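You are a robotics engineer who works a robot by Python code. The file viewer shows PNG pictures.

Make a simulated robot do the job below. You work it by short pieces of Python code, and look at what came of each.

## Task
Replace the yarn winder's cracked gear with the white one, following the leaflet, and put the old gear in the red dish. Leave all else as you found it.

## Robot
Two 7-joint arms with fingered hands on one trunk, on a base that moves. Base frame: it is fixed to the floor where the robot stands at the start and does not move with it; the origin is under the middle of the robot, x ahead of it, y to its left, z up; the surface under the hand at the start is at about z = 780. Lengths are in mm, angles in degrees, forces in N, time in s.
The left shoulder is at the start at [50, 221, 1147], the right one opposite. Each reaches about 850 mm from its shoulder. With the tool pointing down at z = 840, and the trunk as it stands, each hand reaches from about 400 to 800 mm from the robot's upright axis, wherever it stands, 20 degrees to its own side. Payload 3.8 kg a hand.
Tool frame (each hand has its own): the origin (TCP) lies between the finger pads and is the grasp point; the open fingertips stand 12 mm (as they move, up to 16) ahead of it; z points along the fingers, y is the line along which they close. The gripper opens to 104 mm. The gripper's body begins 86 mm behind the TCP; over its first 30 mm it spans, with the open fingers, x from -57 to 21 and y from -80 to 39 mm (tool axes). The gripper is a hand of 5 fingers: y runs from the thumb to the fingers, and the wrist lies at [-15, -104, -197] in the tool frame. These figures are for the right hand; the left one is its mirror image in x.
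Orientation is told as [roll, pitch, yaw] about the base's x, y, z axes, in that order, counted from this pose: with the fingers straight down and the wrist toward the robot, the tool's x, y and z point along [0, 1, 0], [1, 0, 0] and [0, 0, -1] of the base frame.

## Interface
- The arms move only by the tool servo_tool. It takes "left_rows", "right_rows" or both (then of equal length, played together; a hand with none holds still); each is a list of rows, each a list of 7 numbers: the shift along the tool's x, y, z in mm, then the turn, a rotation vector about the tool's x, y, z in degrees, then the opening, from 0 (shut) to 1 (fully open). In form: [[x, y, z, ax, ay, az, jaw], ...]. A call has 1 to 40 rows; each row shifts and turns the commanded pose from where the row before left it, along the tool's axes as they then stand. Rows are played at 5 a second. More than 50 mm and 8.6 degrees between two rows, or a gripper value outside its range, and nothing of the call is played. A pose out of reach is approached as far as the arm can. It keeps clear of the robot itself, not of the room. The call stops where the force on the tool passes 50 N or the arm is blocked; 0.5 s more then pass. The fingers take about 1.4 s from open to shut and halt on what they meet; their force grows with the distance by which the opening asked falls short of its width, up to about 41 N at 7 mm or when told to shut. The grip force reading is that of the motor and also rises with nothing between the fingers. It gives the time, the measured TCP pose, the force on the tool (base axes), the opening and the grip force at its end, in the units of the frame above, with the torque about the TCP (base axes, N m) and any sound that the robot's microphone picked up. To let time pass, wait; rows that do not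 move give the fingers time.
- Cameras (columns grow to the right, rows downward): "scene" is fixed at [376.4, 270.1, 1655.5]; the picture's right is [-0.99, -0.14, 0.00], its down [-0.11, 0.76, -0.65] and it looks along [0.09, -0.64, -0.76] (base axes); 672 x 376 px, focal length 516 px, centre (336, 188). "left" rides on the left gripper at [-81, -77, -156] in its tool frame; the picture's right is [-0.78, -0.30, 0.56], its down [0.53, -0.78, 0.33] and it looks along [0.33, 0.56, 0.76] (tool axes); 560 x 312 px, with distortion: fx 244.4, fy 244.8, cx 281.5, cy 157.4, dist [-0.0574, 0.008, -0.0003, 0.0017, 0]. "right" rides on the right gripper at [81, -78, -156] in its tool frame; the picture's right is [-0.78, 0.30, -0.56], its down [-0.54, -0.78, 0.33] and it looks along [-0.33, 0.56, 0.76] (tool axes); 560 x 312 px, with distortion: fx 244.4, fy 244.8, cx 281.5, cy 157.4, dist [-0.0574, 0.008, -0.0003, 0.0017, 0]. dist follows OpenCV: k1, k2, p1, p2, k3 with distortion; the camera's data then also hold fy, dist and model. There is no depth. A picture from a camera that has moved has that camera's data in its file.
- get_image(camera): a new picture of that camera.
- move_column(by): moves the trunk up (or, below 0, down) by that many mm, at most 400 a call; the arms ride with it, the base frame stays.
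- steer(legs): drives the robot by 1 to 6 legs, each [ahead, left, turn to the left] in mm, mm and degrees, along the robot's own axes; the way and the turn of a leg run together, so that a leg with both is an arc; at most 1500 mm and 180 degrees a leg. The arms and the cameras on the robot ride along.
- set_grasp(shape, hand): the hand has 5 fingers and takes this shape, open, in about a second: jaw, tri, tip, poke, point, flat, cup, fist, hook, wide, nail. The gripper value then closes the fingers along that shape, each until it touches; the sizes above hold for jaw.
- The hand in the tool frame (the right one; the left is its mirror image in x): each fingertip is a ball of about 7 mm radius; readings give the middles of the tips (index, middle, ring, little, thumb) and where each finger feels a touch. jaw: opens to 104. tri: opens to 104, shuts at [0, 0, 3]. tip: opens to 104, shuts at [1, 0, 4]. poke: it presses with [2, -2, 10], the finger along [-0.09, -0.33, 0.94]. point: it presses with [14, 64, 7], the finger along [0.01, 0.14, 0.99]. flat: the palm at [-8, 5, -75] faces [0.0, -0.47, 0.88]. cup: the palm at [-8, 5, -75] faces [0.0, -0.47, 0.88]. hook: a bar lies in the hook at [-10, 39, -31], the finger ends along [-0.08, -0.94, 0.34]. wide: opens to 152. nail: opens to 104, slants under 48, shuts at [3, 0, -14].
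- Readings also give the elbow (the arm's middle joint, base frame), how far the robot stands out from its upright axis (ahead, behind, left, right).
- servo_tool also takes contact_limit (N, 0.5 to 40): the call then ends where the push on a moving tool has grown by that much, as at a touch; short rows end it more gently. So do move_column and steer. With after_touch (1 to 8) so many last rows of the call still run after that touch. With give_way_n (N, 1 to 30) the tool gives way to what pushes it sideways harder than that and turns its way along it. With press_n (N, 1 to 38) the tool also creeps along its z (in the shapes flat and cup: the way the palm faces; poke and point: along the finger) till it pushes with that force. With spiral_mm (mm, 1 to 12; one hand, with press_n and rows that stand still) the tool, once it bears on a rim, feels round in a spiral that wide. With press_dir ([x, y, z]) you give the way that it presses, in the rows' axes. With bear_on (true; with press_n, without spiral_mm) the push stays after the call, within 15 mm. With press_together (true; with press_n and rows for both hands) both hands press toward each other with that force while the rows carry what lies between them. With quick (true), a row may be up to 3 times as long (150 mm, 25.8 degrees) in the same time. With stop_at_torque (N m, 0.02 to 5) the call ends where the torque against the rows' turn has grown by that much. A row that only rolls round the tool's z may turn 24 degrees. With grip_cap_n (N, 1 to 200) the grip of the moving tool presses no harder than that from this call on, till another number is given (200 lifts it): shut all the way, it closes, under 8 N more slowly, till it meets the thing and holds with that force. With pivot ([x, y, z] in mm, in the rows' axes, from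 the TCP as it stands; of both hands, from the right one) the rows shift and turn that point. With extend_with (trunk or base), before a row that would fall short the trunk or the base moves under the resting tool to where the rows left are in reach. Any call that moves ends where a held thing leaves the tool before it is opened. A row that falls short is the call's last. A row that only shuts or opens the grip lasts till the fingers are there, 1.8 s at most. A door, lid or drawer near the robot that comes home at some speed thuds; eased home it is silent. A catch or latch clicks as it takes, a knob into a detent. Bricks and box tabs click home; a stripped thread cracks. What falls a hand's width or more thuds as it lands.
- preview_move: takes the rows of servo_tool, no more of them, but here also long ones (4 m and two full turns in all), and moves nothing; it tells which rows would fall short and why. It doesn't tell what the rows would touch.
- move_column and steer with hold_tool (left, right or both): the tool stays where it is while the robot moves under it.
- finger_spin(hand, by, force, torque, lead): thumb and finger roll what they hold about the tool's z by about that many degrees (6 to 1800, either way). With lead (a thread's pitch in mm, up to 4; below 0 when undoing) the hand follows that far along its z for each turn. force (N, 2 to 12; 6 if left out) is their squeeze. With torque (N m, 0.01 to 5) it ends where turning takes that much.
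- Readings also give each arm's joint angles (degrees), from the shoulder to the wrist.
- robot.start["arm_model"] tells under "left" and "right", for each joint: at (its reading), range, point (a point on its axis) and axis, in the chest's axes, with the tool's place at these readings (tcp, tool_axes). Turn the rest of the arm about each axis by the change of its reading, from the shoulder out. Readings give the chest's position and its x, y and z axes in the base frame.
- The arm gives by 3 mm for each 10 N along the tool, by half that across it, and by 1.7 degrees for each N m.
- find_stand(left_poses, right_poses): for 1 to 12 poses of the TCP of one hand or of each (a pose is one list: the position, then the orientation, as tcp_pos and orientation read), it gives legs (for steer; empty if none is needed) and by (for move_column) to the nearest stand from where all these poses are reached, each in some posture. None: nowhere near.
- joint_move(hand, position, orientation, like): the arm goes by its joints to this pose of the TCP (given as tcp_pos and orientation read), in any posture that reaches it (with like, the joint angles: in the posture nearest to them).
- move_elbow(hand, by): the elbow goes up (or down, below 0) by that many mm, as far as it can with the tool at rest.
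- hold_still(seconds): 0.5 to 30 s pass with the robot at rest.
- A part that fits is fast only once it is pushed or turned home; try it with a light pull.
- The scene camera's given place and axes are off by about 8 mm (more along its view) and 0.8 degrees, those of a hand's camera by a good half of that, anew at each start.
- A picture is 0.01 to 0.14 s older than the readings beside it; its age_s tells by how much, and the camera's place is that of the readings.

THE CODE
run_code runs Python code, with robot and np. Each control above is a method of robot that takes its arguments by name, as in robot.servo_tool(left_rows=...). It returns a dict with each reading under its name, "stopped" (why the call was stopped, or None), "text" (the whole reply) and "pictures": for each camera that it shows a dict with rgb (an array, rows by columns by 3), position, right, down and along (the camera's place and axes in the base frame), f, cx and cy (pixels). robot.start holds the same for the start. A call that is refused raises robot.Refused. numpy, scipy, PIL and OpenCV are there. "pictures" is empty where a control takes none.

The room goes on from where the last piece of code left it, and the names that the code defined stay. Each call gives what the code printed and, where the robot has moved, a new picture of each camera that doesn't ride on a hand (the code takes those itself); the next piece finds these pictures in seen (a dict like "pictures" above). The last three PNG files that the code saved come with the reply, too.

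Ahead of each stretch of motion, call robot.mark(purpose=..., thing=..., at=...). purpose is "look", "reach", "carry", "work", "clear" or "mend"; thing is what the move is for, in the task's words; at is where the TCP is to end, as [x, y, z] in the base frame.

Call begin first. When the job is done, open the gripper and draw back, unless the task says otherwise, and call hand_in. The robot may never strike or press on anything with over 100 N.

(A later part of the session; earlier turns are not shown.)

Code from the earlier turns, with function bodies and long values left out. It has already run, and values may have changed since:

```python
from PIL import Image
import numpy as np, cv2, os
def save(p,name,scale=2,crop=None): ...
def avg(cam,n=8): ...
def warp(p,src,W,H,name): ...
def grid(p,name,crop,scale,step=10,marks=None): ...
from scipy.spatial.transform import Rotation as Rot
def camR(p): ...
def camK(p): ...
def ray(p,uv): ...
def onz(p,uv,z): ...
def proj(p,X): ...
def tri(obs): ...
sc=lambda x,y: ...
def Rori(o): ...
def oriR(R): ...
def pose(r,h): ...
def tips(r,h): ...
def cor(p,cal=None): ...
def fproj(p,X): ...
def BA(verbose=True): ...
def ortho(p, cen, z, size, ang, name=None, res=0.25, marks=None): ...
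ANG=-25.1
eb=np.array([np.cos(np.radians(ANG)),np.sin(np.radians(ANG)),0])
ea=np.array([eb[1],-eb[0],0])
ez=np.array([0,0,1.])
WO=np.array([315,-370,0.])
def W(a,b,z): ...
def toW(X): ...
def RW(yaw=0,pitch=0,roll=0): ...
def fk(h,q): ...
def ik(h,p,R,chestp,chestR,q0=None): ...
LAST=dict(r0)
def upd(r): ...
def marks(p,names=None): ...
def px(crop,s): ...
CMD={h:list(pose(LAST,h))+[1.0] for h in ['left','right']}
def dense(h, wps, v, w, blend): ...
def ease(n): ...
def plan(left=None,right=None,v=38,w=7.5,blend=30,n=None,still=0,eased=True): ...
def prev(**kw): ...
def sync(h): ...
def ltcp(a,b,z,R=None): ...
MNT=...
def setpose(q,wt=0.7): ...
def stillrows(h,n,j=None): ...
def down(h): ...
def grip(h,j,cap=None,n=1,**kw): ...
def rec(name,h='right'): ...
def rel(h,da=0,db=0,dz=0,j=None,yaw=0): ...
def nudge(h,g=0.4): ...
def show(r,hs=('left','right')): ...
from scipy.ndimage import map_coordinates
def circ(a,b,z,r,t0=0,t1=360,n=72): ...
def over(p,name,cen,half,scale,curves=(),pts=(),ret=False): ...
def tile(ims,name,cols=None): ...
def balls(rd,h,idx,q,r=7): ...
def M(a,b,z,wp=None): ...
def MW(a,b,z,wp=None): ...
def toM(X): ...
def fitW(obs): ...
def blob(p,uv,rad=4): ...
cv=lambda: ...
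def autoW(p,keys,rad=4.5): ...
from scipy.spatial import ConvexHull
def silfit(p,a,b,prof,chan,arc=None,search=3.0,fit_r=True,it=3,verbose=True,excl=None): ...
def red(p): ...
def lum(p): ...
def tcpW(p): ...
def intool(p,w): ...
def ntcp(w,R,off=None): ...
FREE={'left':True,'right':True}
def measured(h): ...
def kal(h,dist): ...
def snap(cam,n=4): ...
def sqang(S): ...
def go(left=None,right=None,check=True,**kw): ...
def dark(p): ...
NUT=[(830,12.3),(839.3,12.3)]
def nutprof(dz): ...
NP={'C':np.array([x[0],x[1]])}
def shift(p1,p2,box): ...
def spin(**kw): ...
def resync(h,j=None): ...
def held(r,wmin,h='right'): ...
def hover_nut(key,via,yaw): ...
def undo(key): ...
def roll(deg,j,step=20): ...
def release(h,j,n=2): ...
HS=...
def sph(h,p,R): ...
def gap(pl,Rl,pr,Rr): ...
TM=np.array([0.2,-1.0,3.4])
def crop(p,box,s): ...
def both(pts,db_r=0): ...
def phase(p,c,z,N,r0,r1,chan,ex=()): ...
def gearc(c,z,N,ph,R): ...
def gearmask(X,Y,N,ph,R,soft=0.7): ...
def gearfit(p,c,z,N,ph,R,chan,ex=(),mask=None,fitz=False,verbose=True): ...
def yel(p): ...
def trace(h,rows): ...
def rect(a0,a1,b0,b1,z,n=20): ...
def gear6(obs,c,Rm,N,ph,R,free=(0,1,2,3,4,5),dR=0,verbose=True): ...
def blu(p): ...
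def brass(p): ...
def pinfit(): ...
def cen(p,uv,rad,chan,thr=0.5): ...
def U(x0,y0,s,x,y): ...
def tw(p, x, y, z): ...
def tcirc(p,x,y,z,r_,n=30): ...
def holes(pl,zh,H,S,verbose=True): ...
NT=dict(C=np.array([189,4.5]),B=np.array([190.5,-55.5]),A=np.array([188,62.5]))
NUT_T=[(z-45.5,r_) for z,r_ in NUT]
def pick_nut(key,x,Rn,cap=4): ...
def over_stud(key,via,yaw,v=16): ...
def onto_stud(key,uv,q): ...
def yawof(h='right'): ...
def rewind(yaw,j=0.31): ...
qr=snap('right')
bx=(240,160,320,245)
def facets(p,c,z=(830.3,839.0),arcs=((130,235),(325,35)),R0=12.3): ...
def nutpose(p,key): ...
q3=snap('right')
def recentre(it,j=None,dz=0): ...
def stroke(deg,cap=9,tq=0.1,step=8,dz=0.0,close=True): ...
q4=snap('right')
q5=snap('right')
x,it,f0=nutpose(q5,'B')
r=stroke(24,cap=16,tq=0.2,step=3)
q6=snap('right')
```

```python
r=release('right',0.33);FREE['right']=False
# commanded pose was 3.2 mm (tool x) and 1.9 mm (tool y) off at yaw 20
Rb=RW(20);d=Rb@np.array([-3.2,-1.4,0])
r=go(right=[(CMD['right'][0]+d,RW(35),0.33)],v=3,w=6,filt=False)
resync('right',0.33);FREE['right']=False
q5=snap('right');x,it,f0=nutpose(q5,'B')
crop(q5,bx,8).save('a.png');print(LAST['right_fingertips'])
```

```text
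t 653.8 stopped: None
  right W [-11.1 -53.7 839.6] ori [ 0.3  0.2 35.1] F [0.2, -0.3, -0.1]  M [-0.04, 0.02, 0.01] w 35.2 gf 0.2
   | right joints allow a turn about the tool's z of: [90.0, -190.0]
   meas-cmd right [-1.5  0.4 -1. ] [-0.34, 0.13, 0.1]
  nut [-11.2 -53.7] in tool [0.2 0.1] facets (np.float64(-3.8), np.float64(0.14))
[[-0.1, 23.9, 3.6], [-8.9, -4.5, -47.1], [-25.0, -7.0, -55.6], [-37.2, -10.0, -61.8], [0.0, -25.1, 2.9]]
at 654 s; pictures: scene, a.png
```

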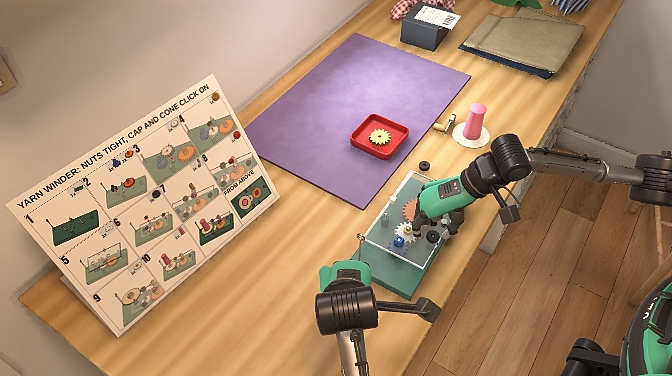

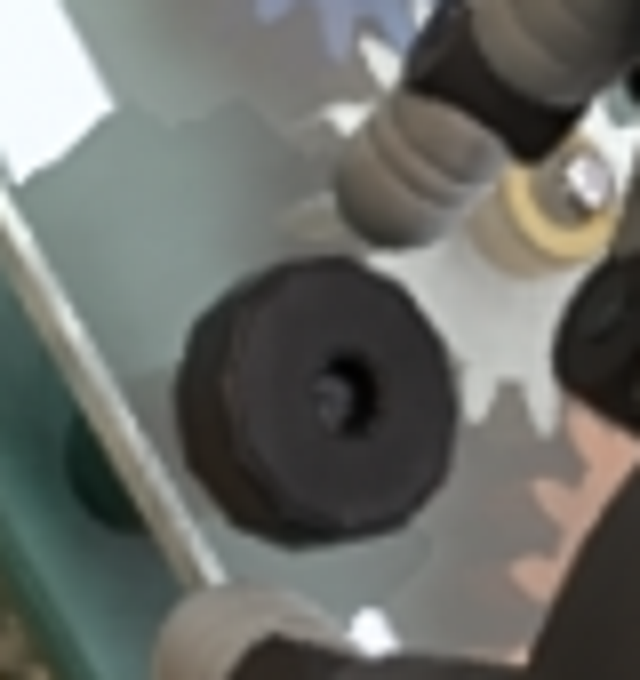

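```python
rows=[[0,0,0,0,0,0,0.0]]+[[0,0,0,0,0,3.0,0.0]]*8+[[0,0,0,0,0,0,0.0]]*2
r=upd(robot.servo_tool(right_rows=rows,grip_cap_n=18,stop_at_torque=0.27));CMD['right'][2]=0.0
show(r,['right']);print(r['right_fingertips'][0],r['right_fingertips'][4])
if r.get('stopped'): resync('right',0.0)
else: CMD['right'][1]=CMD['right'][1]@Rot.from_euler('z',24,degrees=True).as_matrix()
FREE['right']=False
q6=snap('right');nutpose(q6,'B');tile([crop(q5,bx,8),crop(q6,bx,8)],'a.png')
```

```text
t 658.6 stopped: None
  right W [-10.6 -52.8 840.6] ori [ 0.2  0.3 11.1] F [-0.1, -2.5, 0.0] [1.61, -0.6, -0.22] M [-0.01, -0.01, 0.26] w 17.5 gf 18.2
   | right_touch: [[1.5, 12.2, 3.4], -, -, -, [1.7, -12.9, 2.1]]
   | right joints allow a turn about the tool's z of: [50.0, -220.0]
[1.2, 15.9, 4.6] [-1.8, -18.0, 2.3]
  nut [-10.9 -53.1] in tool [ 0.5 -0.3] facets (np.float64(-13.9), np.float64(0.16))
at 659 s; pictures: scene, a.png
```

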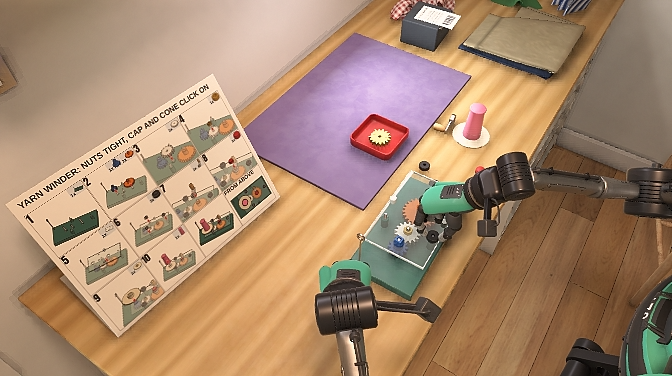

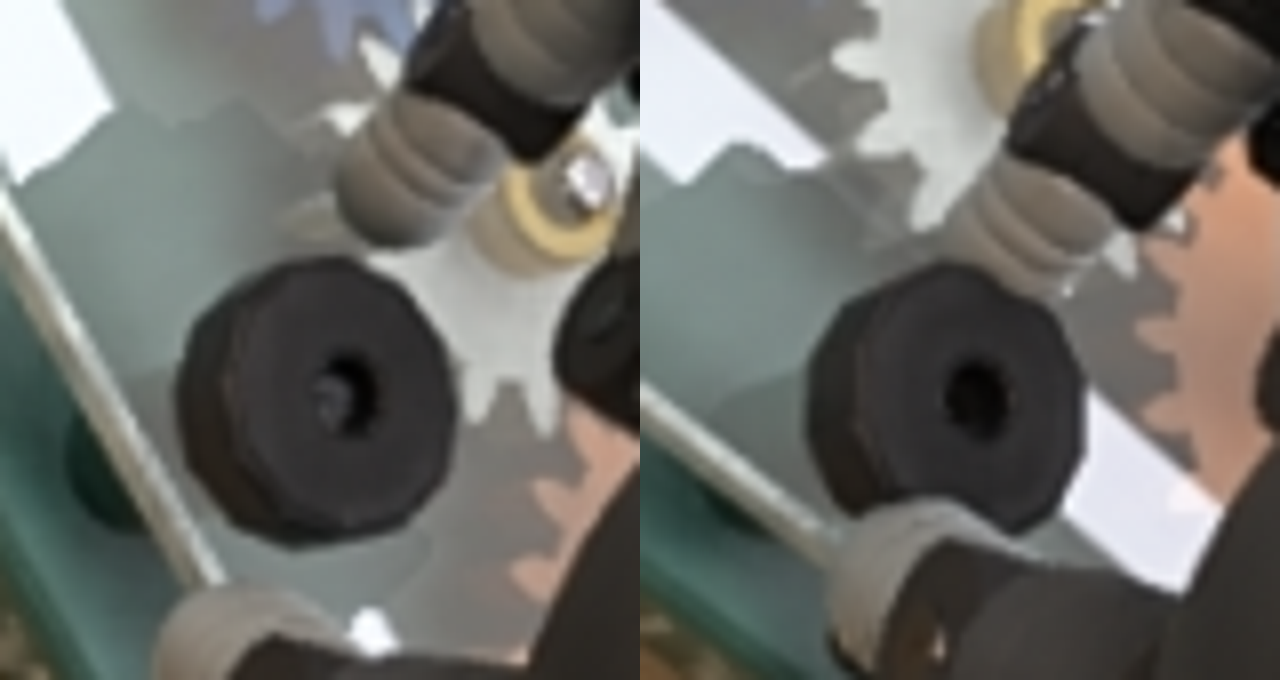

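```python
robot.mark(purpose='clear',thing='near nut',at=W(-11,-54,872).tolist())
r=release('right',0.33);print(r['right_ft_force'],r.get('right_touch'))
Rn=RW(55)
robot.mark(purpose='reach',thing='far nut',at=ntcp((*NT['A'],789.5),Rn,TM).tolist())
r=go(right=[rel('right',0,0,34),(W(150,40,880),RW(50),0.34),(ntcp((*NT['A'],852),Rn,TM),Rn,0.34),(ntcp((*NT['A'],812),Rn,TM),Rn,0.34)],v=26,blend=16)
qr=snap('right')
x=silfit(qr,*NT['A'],NUT_T,dark(qr),arc=[(120,60)]);print(intool(qr,(x[0],x[1],790)))
over(qr,'a.png',(*NT['A'],795),70,6,[circ(x[0],x[1],z,r_+x[2]) for z,r_ in NUT_T]+balls(LAST,'right',[0,4],qr,6.7))
```

```text
[0.2, -0.1, 0.4] None
t 663.5 stopped: None
  right W [189.7  62.6 816.9] ori [-0.2  0.  55. ] F [-0.2, 0.5, -0.8]  M [0.0, -0.01, -0.01] w 35.6 gf 0.2
   | right joints allow a turn about the tool's z of: [190.0, -40.0]
   meas-cmd right [ 1.2 -0.7  1.5] [0.16, -0.11, 0.0]
   est right [189.1  62.6 816.4]
  fit right [189.13, 62.06, -0.1] n 104 mad 0.11
[ 0.4 -0.3 26.4]
at 664 s; pictures: scene, a.png
```

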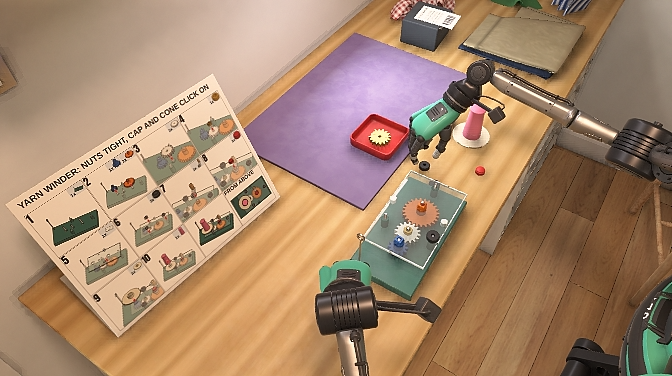

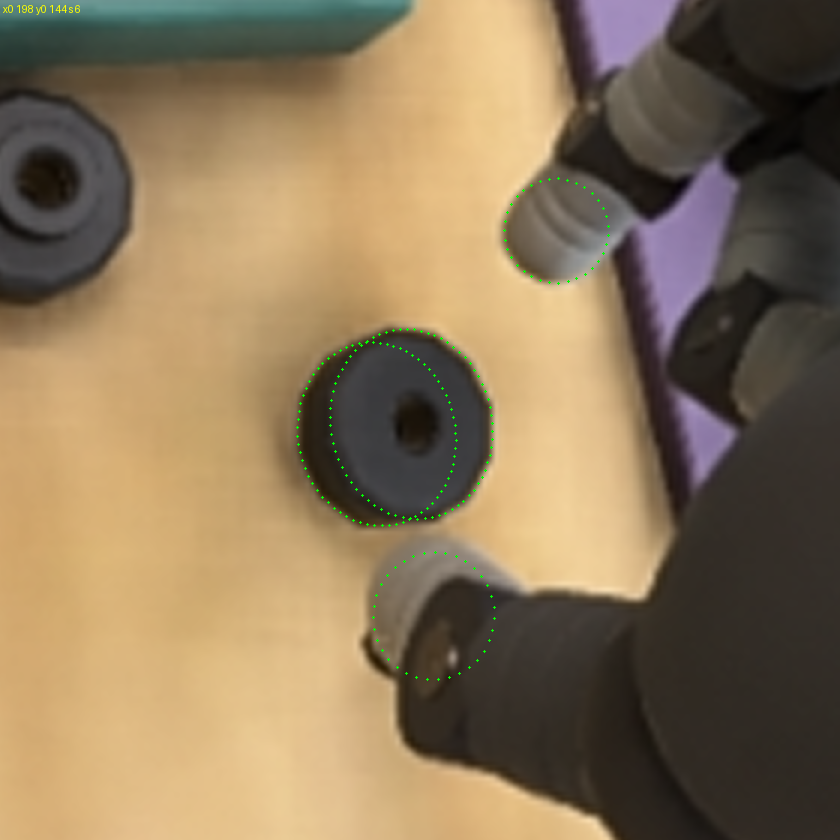

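```python
pick_nut('A',x,Rn)
```

```text
t 665.1 stopped: None
  right W [188.   63.2 793.2] ori [-0.2  0.  55. ] F [0.0, -0.6, 0.2]  M [-0.04, -0.02, 0.01] w 35.6 gf 0.1
   | right joints allow a turn about the tool's z of: [180.0, -40.0]
   meas-cmd right [-0.7  0.9  0.5] [0.16, -0.11, 0.0]
   est right [188.5  62.5 792.9]
t 666.2 stopped: None
  right W [188.1  63.4 793.4] ori [-0.3  0.  55. ] F [0.1, -0.5, 0.3] [-0.35, 0.08, 0.23] M [0.01, 0.01, -0.05] w 22.3 gf 4.2
   | right_touch: [[-2.0, 9.9, 3.7], -, -, -, [1.3, -14.5, 2.9]]
   | right joints allow a turn about the tool's z of: [180.0, -40.0]
   tips [[-0.3, 15.4, 4.4], [-7.6, -4.0, -49.5], [-24.8, -7.5, -58.0], [-35.6, -8.0, -63.3], [-0.2, -21.2, 3.1]]
t 667.3 stopped: None
  right W [187.6  61.1 808.9] ori [ 0.1 -0.2 55. ] F [0.1, 0.4, 0.0]  M [0.02, -0.03, -0.02] w 21.7 gf 3.9
   | right_touch: [[-1.0, 9.3, 3.9], -, -, -, [0.6, -15.2, 3.0]]
   | right joints allow a turn about the tool's z of: [190.0, -40.0]
   meas-cmd right [-0.9 -1.5 -0. ] [-0.06, 0.28, 0.01]
   est right [188.2  62.  808.9]
  fit right [189.94, 60.01, 0.0] n 66 mad 0.20
nut bottom in tool [ 0.6 -2.6 12.4] [1.1, 15.3, 4.1] [0.0, -21.7, 3.1]
at 667 s; pictures: scene, a.png
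```

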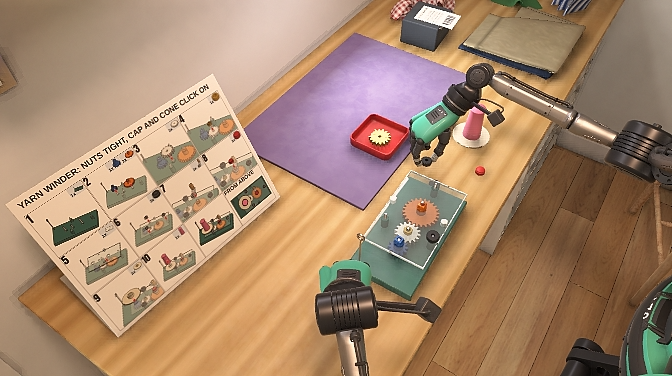

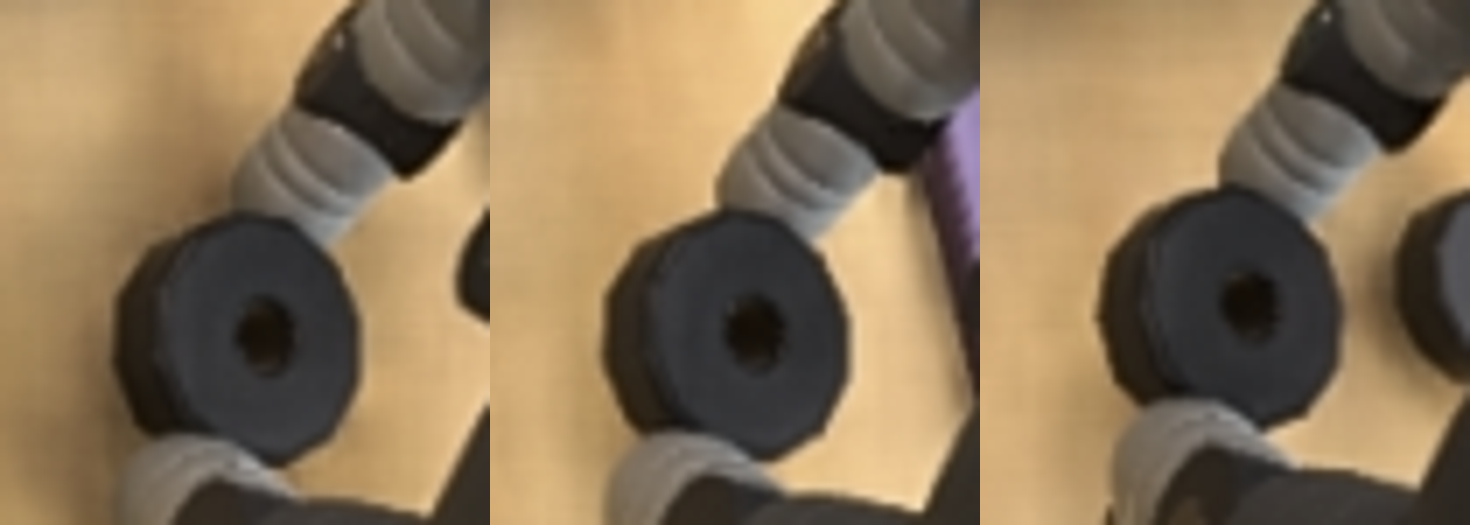

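```python
qr=over_stud('A',[(W(182,58,858),Rn,None),(W(90,42,870),Rn,None)],55)
```

```text
t 671.3 stopped: None
  right W [-16.8  52.4 871.7] ori [ 0.1 -0.1 55. ] F [-0.5, -0.8, 0.1]  M [-0.05, 0.0, 0.03] w 19.7 gf 3.8
   | right_touch: [[-1.6, 10.9, 4.7], -, -, -, [1.3, -14.9, 2.2]]
   | right joints allow a turn about the tool's z of: [110.0, -80.0]
   meas-cmd right [-0.7  0.3  1.3] [-0.02, 0.14, 0.0]
   est right [-16.6  52.  870.9]
  fit right [-14.95, 50.48, 0.0] n 66 mad 0.20
nut bottom in tool [ 0.3 -2.3 12.4] [0.0, 15.9, 3.7] [0.0, -21.7, 3.1]
at 671 s; pictures: scene, a.png
```

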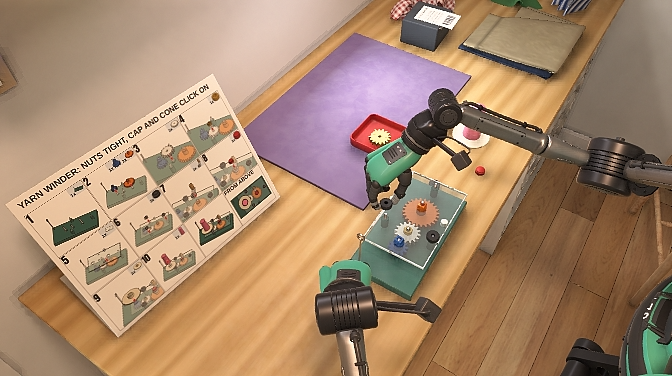

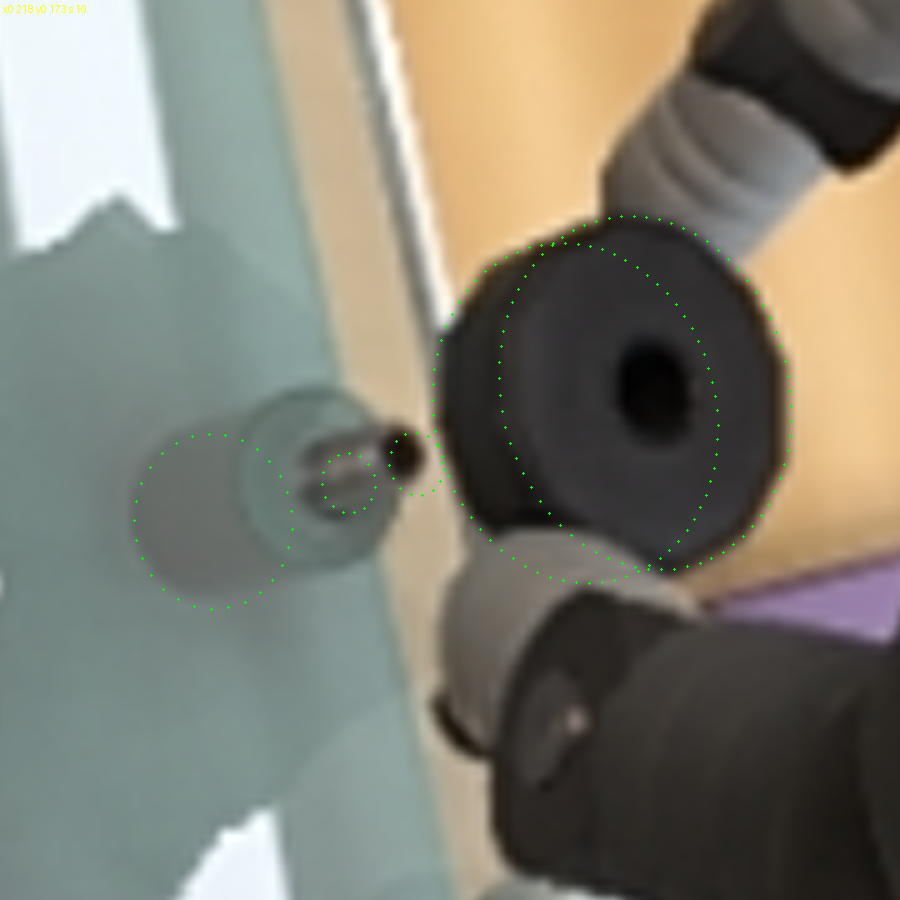

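```python
q2=onto_stud('A',U(218,173,10,404,455),qr)
```

```text
stud [-15.2  49.1 838. ] shift [-0.3 -1.4]
t 674.4 stopped: stopped in row 7 (right hand): the force on the tool changed by as much as was asked; the commanded pose now lies on the row's line, as far along as the tool got
  right W [-16.7  51.8 844. ] ori [ 0.  -0.2 55. ] F [0.4, 0.0, 1.6]  M [-0.01, 0.01, 0.0] w 17.3 gf 3.8
   | right_touch: [[0.4, 10.4, 5.1], -, -, -, [0.9, -15.2, 3.0]]
   | right joints allow a turn about the tool's z of: [140.0, -70.0]
   meas-cmd right [0.1 1.1 0. ] [0.17, 0.01, 0.04]
nut bottom z 831.1964065975915 [-0.1, 15.0, 5.1] [0.9, -21.8, 2.4]
at 674 s; pictures: scene, a.png
```

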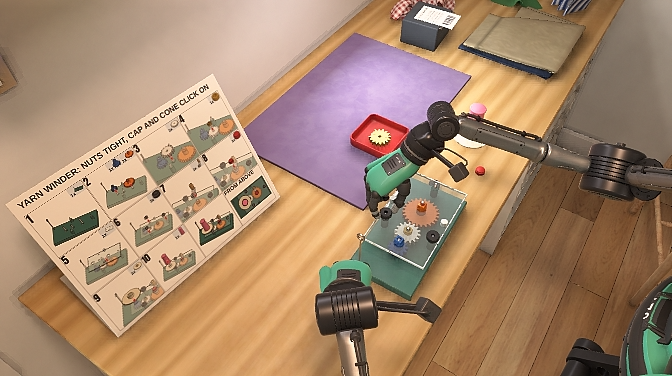

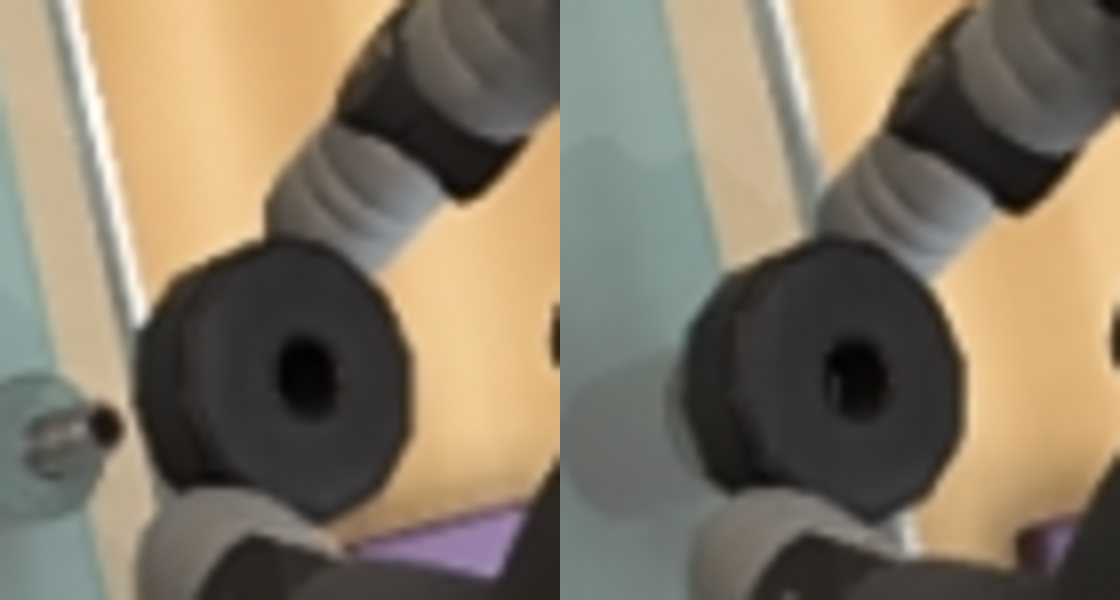

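```python
robot.mark(purpose='work',thing='far nut: screw it tight',at=W(*NP['A'],840).tolist())
r=release('right',0.31)
R=CMD['right'][1]
r=go(right=[(CMD['right'][0]+R@np.array([0.6,-2.2,0])+[0,0,-1.0],R,0.31)],n=2,filt=False)
resync('right',0.31);FREE['right']=False
q5=snap('right')
for dz in (3,4.5):
    prof=[(z+dz,r_) for z,r_ in NUT];x=silfit(q5,*NP['A'],prof,dark(q5),arc=[(120,60)]);print(dz,intool(q5,(x[0],x[1],835+dz)))
over(q5,'a.png',(*NP['A'],838),50,8,[circ(x[0],x[1],z,r_+x[2]) for z,r_ in prof])
```

```text
t 676.7 stopped: None
  right W [-13.8  50.  841.6] ori [ 0.1 -0.2 55. ] F [-0.1, -0.3, 0.4]  M [0.02, -0.02, 0.04] w 34.3 gf 0.0
   | right joints allow a turn about the tool's z of: [140.0, -80.0]
   meas-cmd right [ 1.6  1.1 -1.4] [0.09, 0.07, 0.04]
  fit right [-14.96, 49.95, -0.08] n 104 mad 0.20
3 [0.2 0.8 3.3]
  fit right [-14.84, 48.91, -0.23] n 104 mad 0.20
4.5 [0.9 0.2 1.8]
at 677 s; pictures: scene, a.png
```

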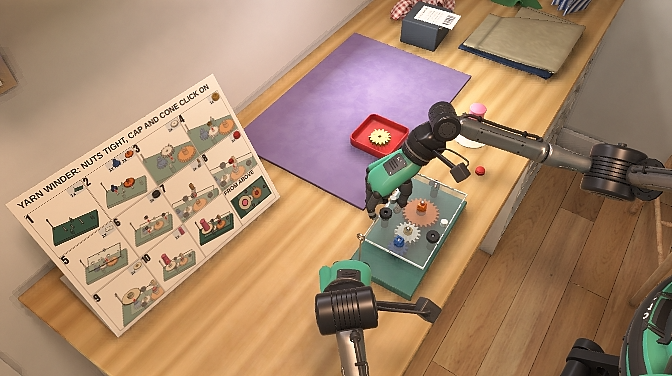

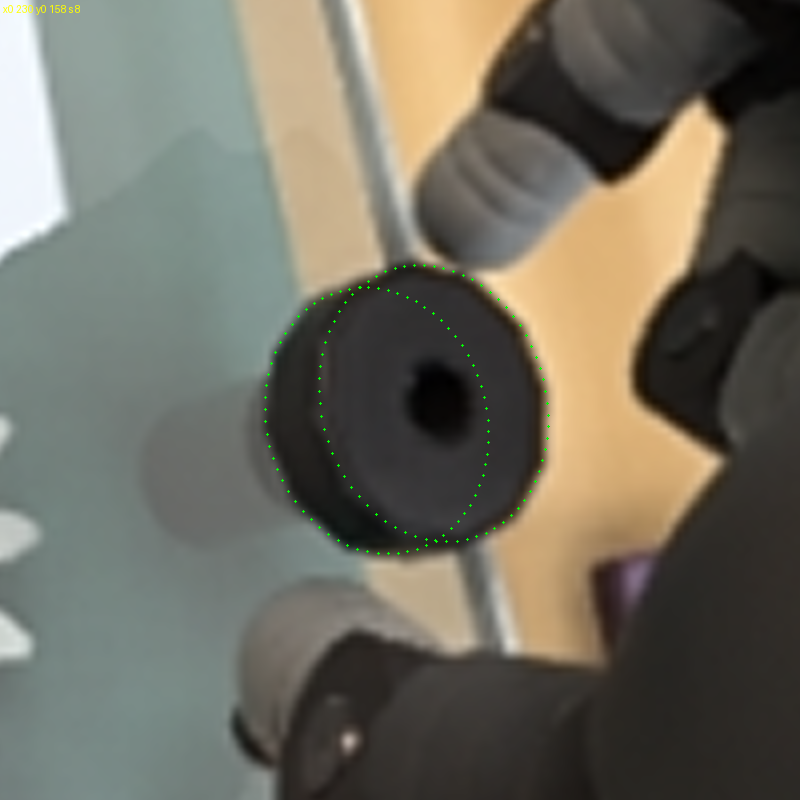

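```python
r=spin(by=1300,force=6,torque=0.12,lead=0.7)
resync('right',(r['right_gripper_width'])/104);FREE['right']=False
q3=snap('right');x,it,f0=nutpose(q3,'A');over(q3,'a.png',(*NP['A'],835),50,8,[circ(x[0],x[1],z,r_) for z,r_ in NUT])
```

```text
t 731.4 stopped: the twist at the wrist rose to the torque asked for
  right W [-10.1  49.7 839.5] ori [ 0.1 -0.4 53.6] F [0.2, -0.4, 0.6]  M [0.01, 0.01, -0.03] w 42.0 gf 0.0
   | right_touch: [-, -, -, -, [3.9, -31.5, 12.1]]
   | fingers rolled: 905.0
   | strokes: 21
   | stopped: the twist at the wrist rose to the torque asked for
   tips [0.6, 29.2, 3.4] [-0.5, -29.3, 2.2]
  nut [-15.4  49.8] in tool [2.3 4. ] facets (np.float64(-3.6), np.float64(0.17))
at 731 s; pictures: scene, a.png
```

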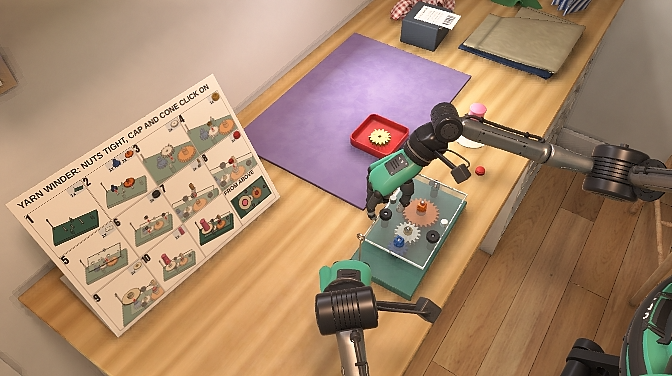

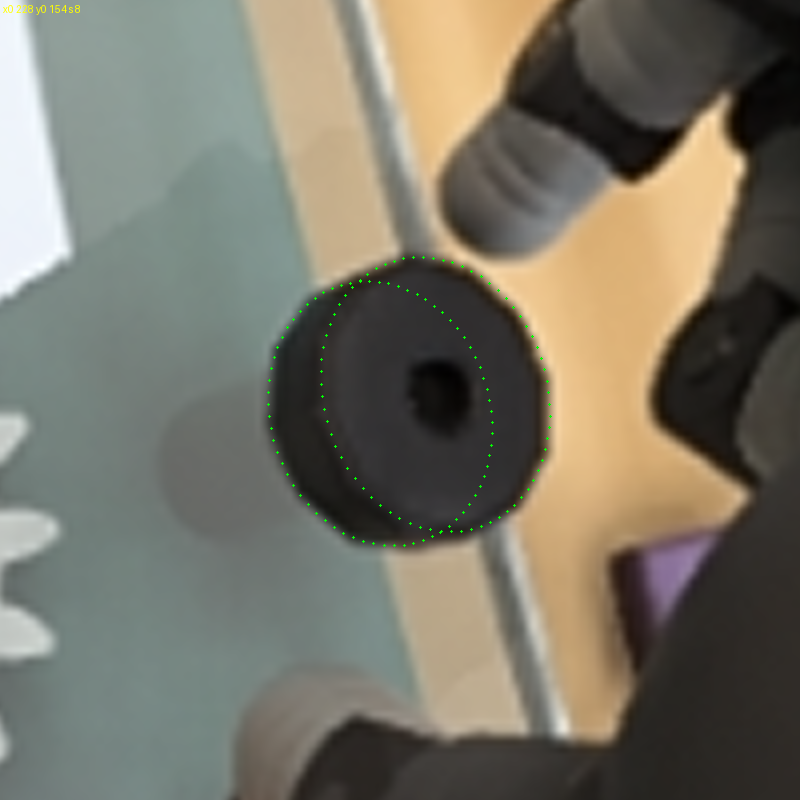

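```python
NP['A']=x[:2].copy()
r=go(right=[(W(*NP['A'],840.6),RW(42),0.33)],v=3,w=6,filt=False)
resync('right',0.33);FREE['right']=False
q5=snap('right');x,it,f0=nutpose(q5,'A');crop(q5,bx,8).save('a.png')
```

```text
t 732.5 stopped: None
  right W [-14.   51.6 840.2] ori [ 0.   0.1 41.9] F [0.3, 0.3, 0.3]  M [-0.02, 0.01, -0.05] w 33.1 gf 0.1
   | right joints allow a turn about the tool's z of: [130.0, -90.0]
   meas-cmd right [ 1.4  1.8 -0.4] [-0.07, -0.07, -0.1]
  nut [-14.9  50.4] in tool [ 0.8 -0. ] facets (np.float64(-3.2), np.float64(0.13))
at 732 s; pictures: scene, a.png
```

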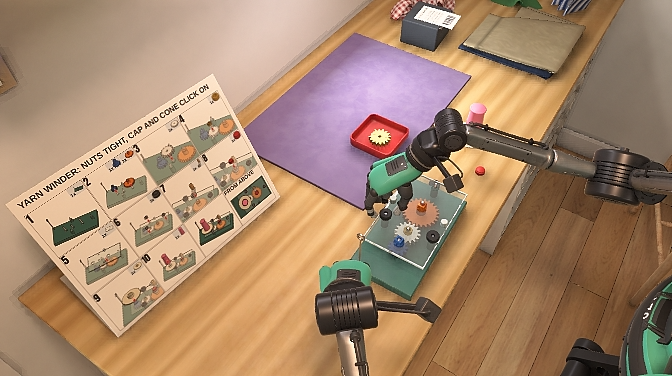

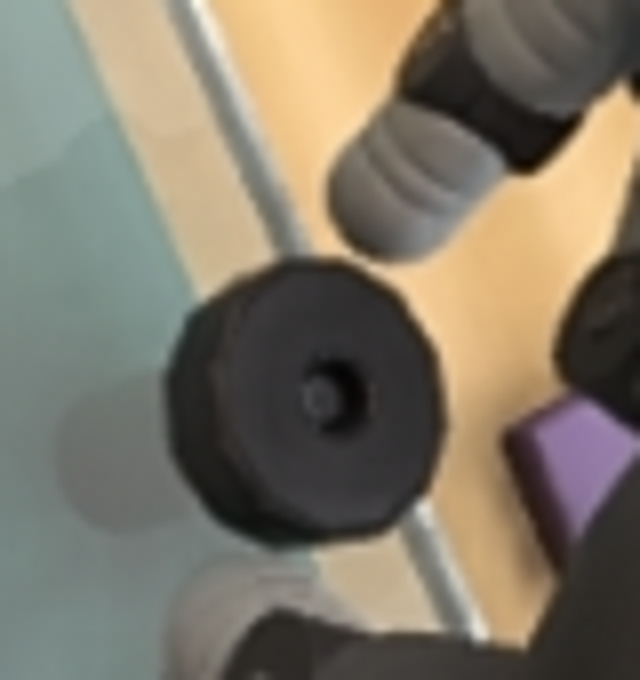

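```python
def snug(key,deg,it=(0,0),close=True,tq=0.26):
    n=int(round(deg/3));R=CMD['right'][1]
    rows=([[float(it[0]),float(it[1]),0,0,0,0,CMD['right'][2]],[0,0,0,0,0,0,0.0]] if close else [])+[[0,0,0,0,0,3.0,0.0]]*n+[[0,0,0,0,0,0,0.0]]*2
    r=upd(robot.servo_tool(right_rows=rows,grip_cap_n=18,stop_at_torque=tq));CMD['right'][2]=0.0
    show(r,['right']);print(r['right_fingertips'][0],r['right_fingertips'][4])
    if r.get('stopped'): resync('right',0.0)
    else: CMD['right'][0]=CMD['right'][0]+(R@np.array([it[0],it[1],0]) if close else 0);CMD['right'][1]=R@Rot.from_euler('z',3*n,degrees=True).as_matrix()
    FREE['right']=False
    q=snap('right');nutpose(q,key);crop(q,bx,8).save('a.png');return r
r=snug('A',27,(0.6,0))
```

```text
t 736.9 stopped: None
  right W [-14.1  51.8 839.9] ori [ 0.1  0.1 15.3] F [0.3, -1.3, 0.4] [0.36, -0.73, 0.69] M [-0.02, 0.01, 0.22] w 18.3 gf 18.0
   | right_touch: [[1.7, 11.5, 3.8], -, -, -, [-0.1, -14.0, 2.5]]
   | right joints allow a turn about the tool's z of: [100.0, -110.0]
[3.7, 15.2, 3.6] [-0.8, -17.8, 3.0]
  nut [-14.5  49.6] in tool [ 0.5 -1. ] facets (np.float64(-14.0), np.float64(0.15))
at 737 s; pictures: scene, a.png
```

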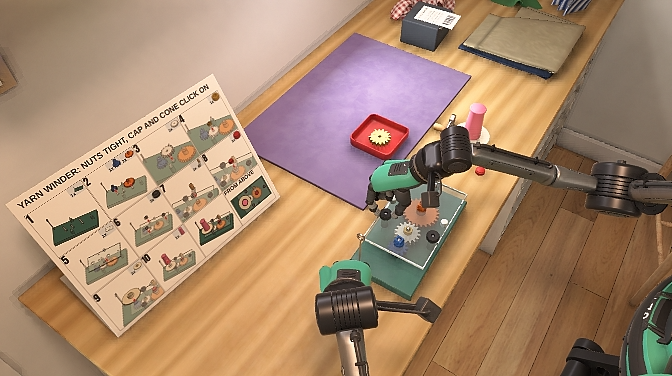

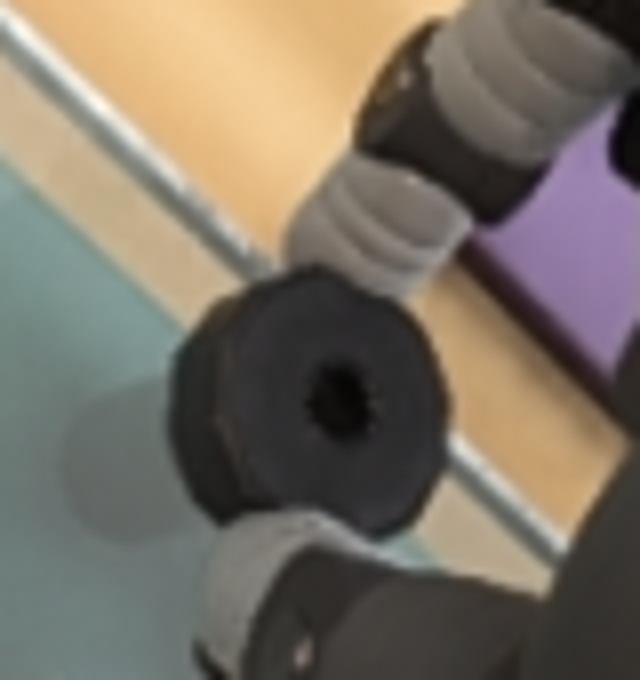

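```python
print(np.round(HS,1))
print(MNT['right'])
print(robot.start['arm_model']['right'])
qs=snap('scene');ql=snap('left')
crop(qs,(370,95,520,230),7).save('a.png')
Image.fromarray(ql['rgb']).resize((1400,780),Image.BICUBIC).save('b.png')
```

```text
[[ -15. -104. -197.   48.]
 [ -15.  -65. -158.   42.]
 [ -15.  -45. -138.   38.]
 [   0.  -15. -112.   28.]
 [ -32.  -15. -112.   28.]
 [   5.   15.  -88.   20.]
 [ -15.   15.  -88.   20.]
 [ -38.   10.  -85.   20.]
 [   8.   30.  -75.   13.]
 [   4.   42.  -32.   10.]
 [   1.   32.   -8.    8.]
 [   0.   22.    4.    7.]
 [ -10.   32.  -35.   11.]
 [ -27.   30.  -38.   11.]
 [ -45.   25.  -45.   11.]
 [   5.  -35.  -85.   20.]
 [   3.  -38.  -50.   16.]
 [   0.  -30.  -15.   10.]
 [   0.  -22.    3.    7.]
 [  88.  -88. -170.   32.]
 [  50.  -80. -165.   12.]]
(array([  81. ,  -78.3, -156. ]), array([[-0.8,  0.3, -0.6],
       [-0.5, -0.8,  0.3],
       [-0.3,  0.6,  0.8]]))
{'at': [-2.2, 52.57, 53.53, 119.87, 68.51, -101.65, -1.66], 'range': [[-66.0, 170.0], [-23.0, 147.0], [-147.0, 147.0], [2.0, 144.0], [-164.0, 164.0], [-115.0, 115.0], [-172.0, 172.0]], 'point': [[39.7, -151.9, 0.3], [39.7, -220.9, 0.3], [37.7, -290.5, -52.9], [51.2, -467.3, -158.9], [117.2, -497.8, -77.6], [239.4, -504.2, 108.9], [278.4, -504.1, 70.0]], 'axis': [[0.0, -1.0, 0.0001], [-0.9993, 0.0, 0.0381], [-0.0232, -0.7941, -0.6073], [-0.7856, -0.3612, 0.5024], [0.5477, -0.0283, 0.8362], [-0.0199, -0.9996, -0.0208], [0.7085, 0.0006, -0.7057]], 'slides': [False, False, False, False, False, False, False], 'tcp': [370.6, -489.0, -71.7], 'tool_axes': [[-0.0006, 1.0, 0.0002], [0.99, 0.0005, 0.1412], [0.1412, 0.0003, -0.99]]}
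at 737 s; pictures: a.png, b.png
```

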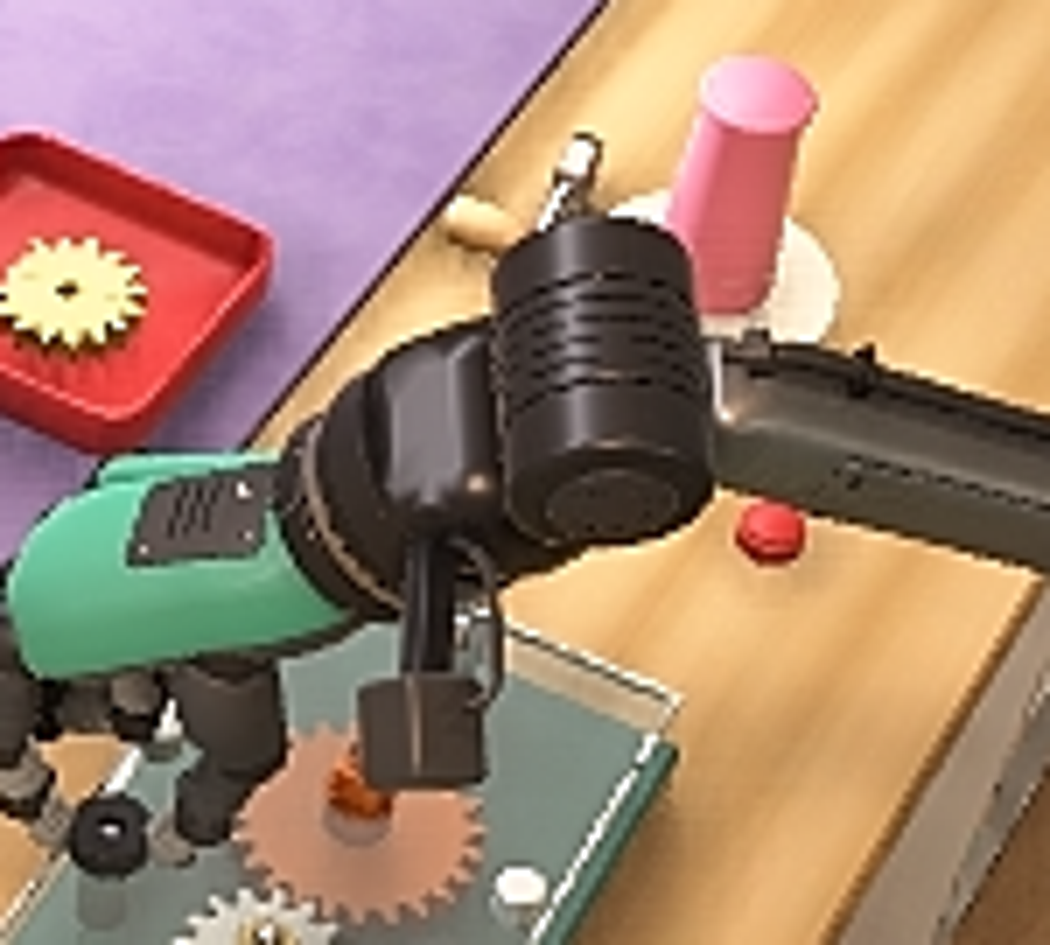

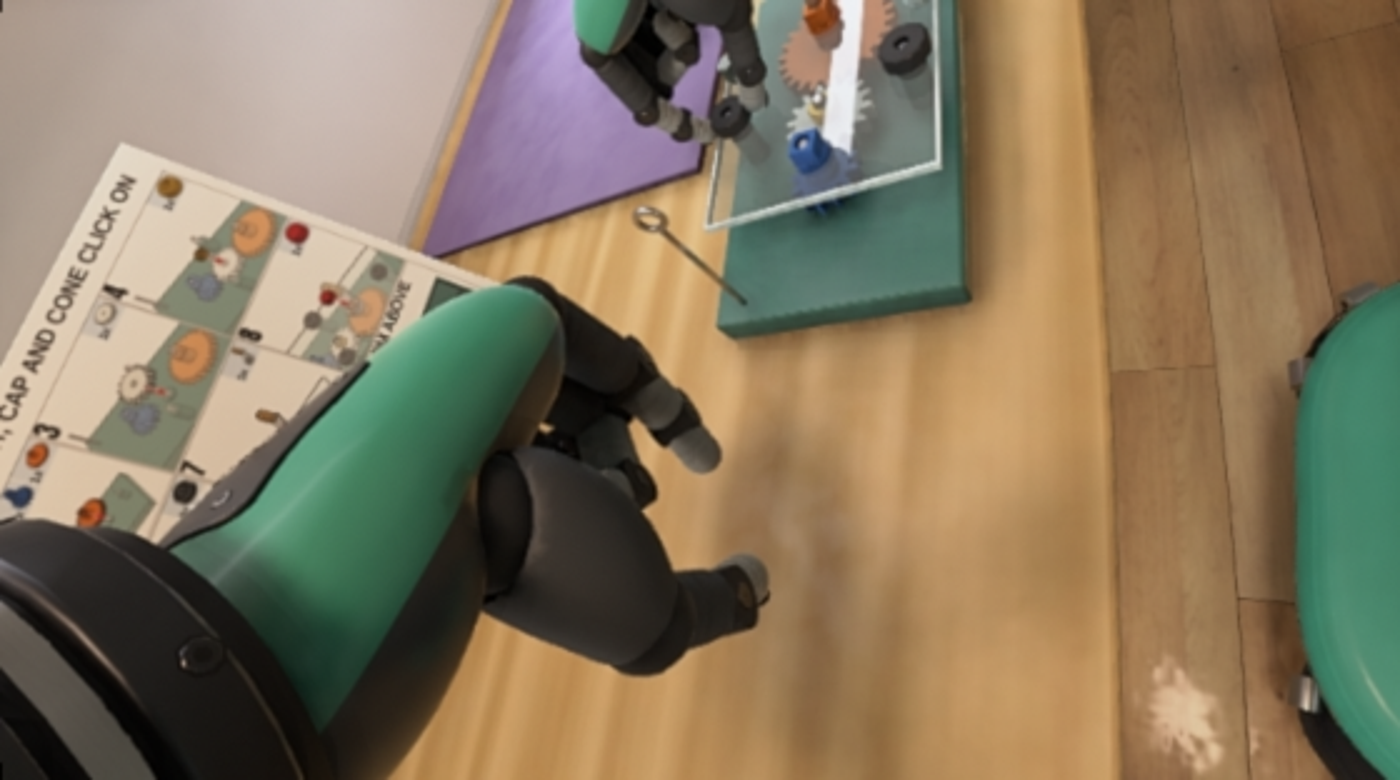

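```python
def RL_(yaw,lean,pitch=0): return RW(yaw,pitch)@Rot.from_euler('y',-lean,degrees=True).as_matrix()
def dbox(P,lo,hi): return np.linalg.norm(np.maximum(np.maximum(np.array(lo)-P,P-np.array(hi)),0),axis=1)-np.where(np.all((P>lo)&(P<hi),1),5,0)
def dcyl(P,c,r_,z0,z1):
    dr=np.maximum(np.hypot(P[:,0]-c[0],P[:,1]-c[1])-r_,0);dz=np.maximum(np.maximum(z0-P[:,2],P[:,2]-z1),0);return np.hypot(dr,dz)
OBS={'table':lambda P:dbox(P,[-900,-141,740],[1200,480,780.5]),'base':lambda P:dbox(P,[-136,-72,780],[143,72,798.5]),'cover':lambda P:dbox(P,[-82,-69,820],[133,67,826]),
 'studC':lambda P:dcyl(P,(113.6,2.6),12.5,826,840),'org':lambda P:dcyl(P,(47.6,0),10,826,847),'knobN':lambda P:dcyl(P,(31,-57),7,826,841),'knobF':lambda P:dcyl(P,(26,56),7,826,841),
 'nutB':lambda P:dcyl(P,(-11,-54),12.5,826,840),'nutA':lambda P:dcyl(P,(-15,50),12.5,826,840),'blue':lambda P:dcyl(P,(-54,-4),10,826,840),'guide':lambda P:dcyl(P,(-120,43),9,798,898),
 'cap':lambda P:dcyl(P,(250,-50),10.5,780,792),'disc':lambda P:dcyl(P,(351,18.4),38,780,797),'cone':lambda P:dcyl(P,(351,18.4),20,780,875),
 'crank':lambda P:dbox(P,[280,78,780],[350,122,807]),'dish':lambda P:dbox(P,[149,137,780],[263,247,810]),'mat':lambda P:dbox(P,[4,112,780],[565,460,788])}
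TIPI=[10,11,17,18]
def clear(p,R,S=None,skip=(),tips_=False,h='right'):
    S=(HS if S is None else S).copy()
    if not tips_: S=np.delete(S,TIPI,0)
    if h=='left': S[:,0]*=-1
    P=np.array([toW(p+R@s[:3]) for s in S]);res=[]
    for k,f in OBS.items():
        if k in skip: continue
        d=f(P)-S[:,3];i=d.argmin();res.append((round(float(d[i]),1),k,S[i,:3].tolist()))
    return sorted(res)[:3]
BM=np.array([0,-0.5,3.4])
for yaw,lean,c in [(0,-35,(153.8,18.3,789.3)),(0,-40,(153.8,18.3,789.3)),(0,-45,(153.8,18.3,789.3)),(-10,-45,(153.8,18.3,789.3)),(90,50,(210,-10,793)),(90,65,(210,-15,793)),(80,65,(215,-10,793)),(90,68,(205,-25,793)),(100,68,(200,-25,793))]:
    R=RL_(yaw,lean);p=ntcp(c,R,BM);print(yaw,lean,c,clear(p,R))
    rows,_=plan(right=[(W(c[0],c[1],880),RW(yaw),None),(p,R,None)],v=50,w=8.5,eased=False)
    print('    ',robot.preview_move(**rows)['text'].split('\n')[0])
```

```text
0 -35 (153.8, 18.3, 789.3) [(11.6, 'table', [-45.0, 25.0, -45.0]), (25.5, 'base', [4.0, 42.0, -32.0]), (27.8, 'cover', [4.0, 42.0, -32.0])]
     every row is in reach
0 -40 (153.8, 18.3, 789.3) [(6.0, 'table', [-45.0, 25.0, -45.0]), (26.7, 'base', [4.0, 42.0, -32.0]), (30.5, 'cover', [4.0, 42.0, -32.0])]
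     every row is in reach
0 -45 (153.8, 18.3, 789.3) [(0.2, 'table', [-45.0, 25.0, -45.0]), (27.9, 'base', [4.0, 42.0, -32.0]), (33.1, 'cover', [4.0, 42.0, -32.0])]
     every row is in reach
-10 -45 (153.8, 18.3, 789.3) [(0.2, 'table', [-45.0, 25.0, -45.0]), (33.5, 'cover', [3.0, -38.0, -50.0]), (33.8, 'cap', [-32.0, -15.0, -112.0])]
     every row is in reach
90 50 (210, -10, 793) [(17.0, 'cap', [3.0, -38.0, -50.0]), (18.3, 'base', [4.0, 42.0, -32.0]), (22.2, 'table', [4.0, 42.0, -32.0])]
     every row is in reach
90 65 (210, -15, 793) [(5.3, 'cap', [3.0, -38.0, -50.0]), (13.8, 'table', [4.0, 42.0, -32.0]), (15.2, 'base', [4.0, 42.0, -32.0])]
     every row is in reach
80 65 (215, -10, 793) [(5.8, 'cap', [3.0, -38.0, -50.0]), (13.8, 'table', [4.0, 42.0, -32.0]), (15.0, 'base', [4.0, 42.0, -32.0])]
     every row is in reach
90 68 (205, -25, 793) [(8.4, 'cap', [3.0, -38.0, -50.0]), (9.9, 'base', [4.0, 42.0, -32.0]), (12.1, 'table', [4.0, 42.0, -32.0])]
     every row is in reach
100 68 (200, -25, 793) [(4.0, 'cap', [3.0, -38.0, -50.0]), (11.5, 'base', [4.0, 42.0, -32.0]), (12.1, 'table', [4.0, 42.0, -32.0])]
     every row is in reach
at 737 s; pictures: scene
```

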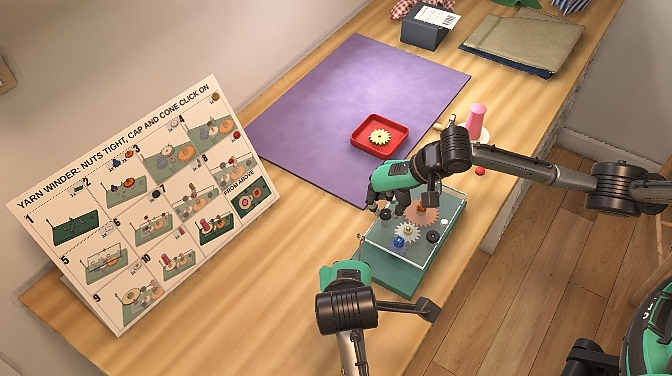

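```python
robot.mark(purpose='clear',thing='far nut',at=W(-14,51,872).tolist())
r=release('right',0.33);print(r['right_ft_force'],r.get('right_touch'))
Rp=RL_(2,-41)
robot.mark(purpose='mend',thing='fallen nut: take it to turn it over',at=ntcp((*NT['C'],789.3),Rp,BM).tolist())
wps=[rel('right',0,0,36),(W(110,26,878),RL_(4,-30),0.34),(ntcp((NT['C'][0]+3,NT['C'][1],852),Rp,BM),Rp,0.34),(ntcp((NT['C'][0]+1,NT['C'][1],808),Rp,BM),Rp,0.34)]
rows,_=plan(right=wps,v=22,blend=14)
cl=[clear(p,R,tips_=True)[0] for p,R in trace('right',rows['right_rows'])];print([(c[0],c[1]) for c in cl])
r=go(right=wps,v=22,blend=14)
qr=snap('right')
UPS=[(780.5,12.3),(789.8,12.3)]
x=silfit(qr,*NT['C'],UPS,dark(qr),arc=[(300,240)]);print(intool(qr,(x[0],x[1],789)))
over(qr,'a.png',(*NT['C'],795),70,6,[circ(x[0],x[1],z,r_+x[2]) for z,r_ in UPS]+[circ(x[0],x[1],794,7,n=30)]+balls(LAST,'right',[0,4],qr,6.7))
```

```text
[-0.1, -0.4, 0.9] None
[(3.3, 'nutA'), (15.3, 'nutA'), (26.1, 'nutA'), (27.1, 'knobF'), (21.8, 'org'), (21.6, 'org'), (29.5, 'org'), (28.1, 'studC'), (23.8, 'studC'), (18.0, 'studC'), (23.4, 'studC'), (15.3, 'cover'), (12.9, 'base'), (7.0, 'base')]
t 742.0 stopped: None
  right W [156.1  19.6 810.2] ori [41.   0.2  2.3] F [0.0, 0.2, 0.3]  M [0.0, -0.01, 0.01] w 34.2 gf 0.1
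   | right joints allow a turn about the tool's z of: [150.0, -70.0]
   meas-cmd right [-0.9  0.7 -0.4] [-0.2, -0.01, 0.3]
   est right [156.2  18.9 809.9]
  fit right [153.88, 17.67, 0.14] n 83 mad 0.20
[-12.   -1.1  17.4]
at 742 s; pictures: scene, a.png
```

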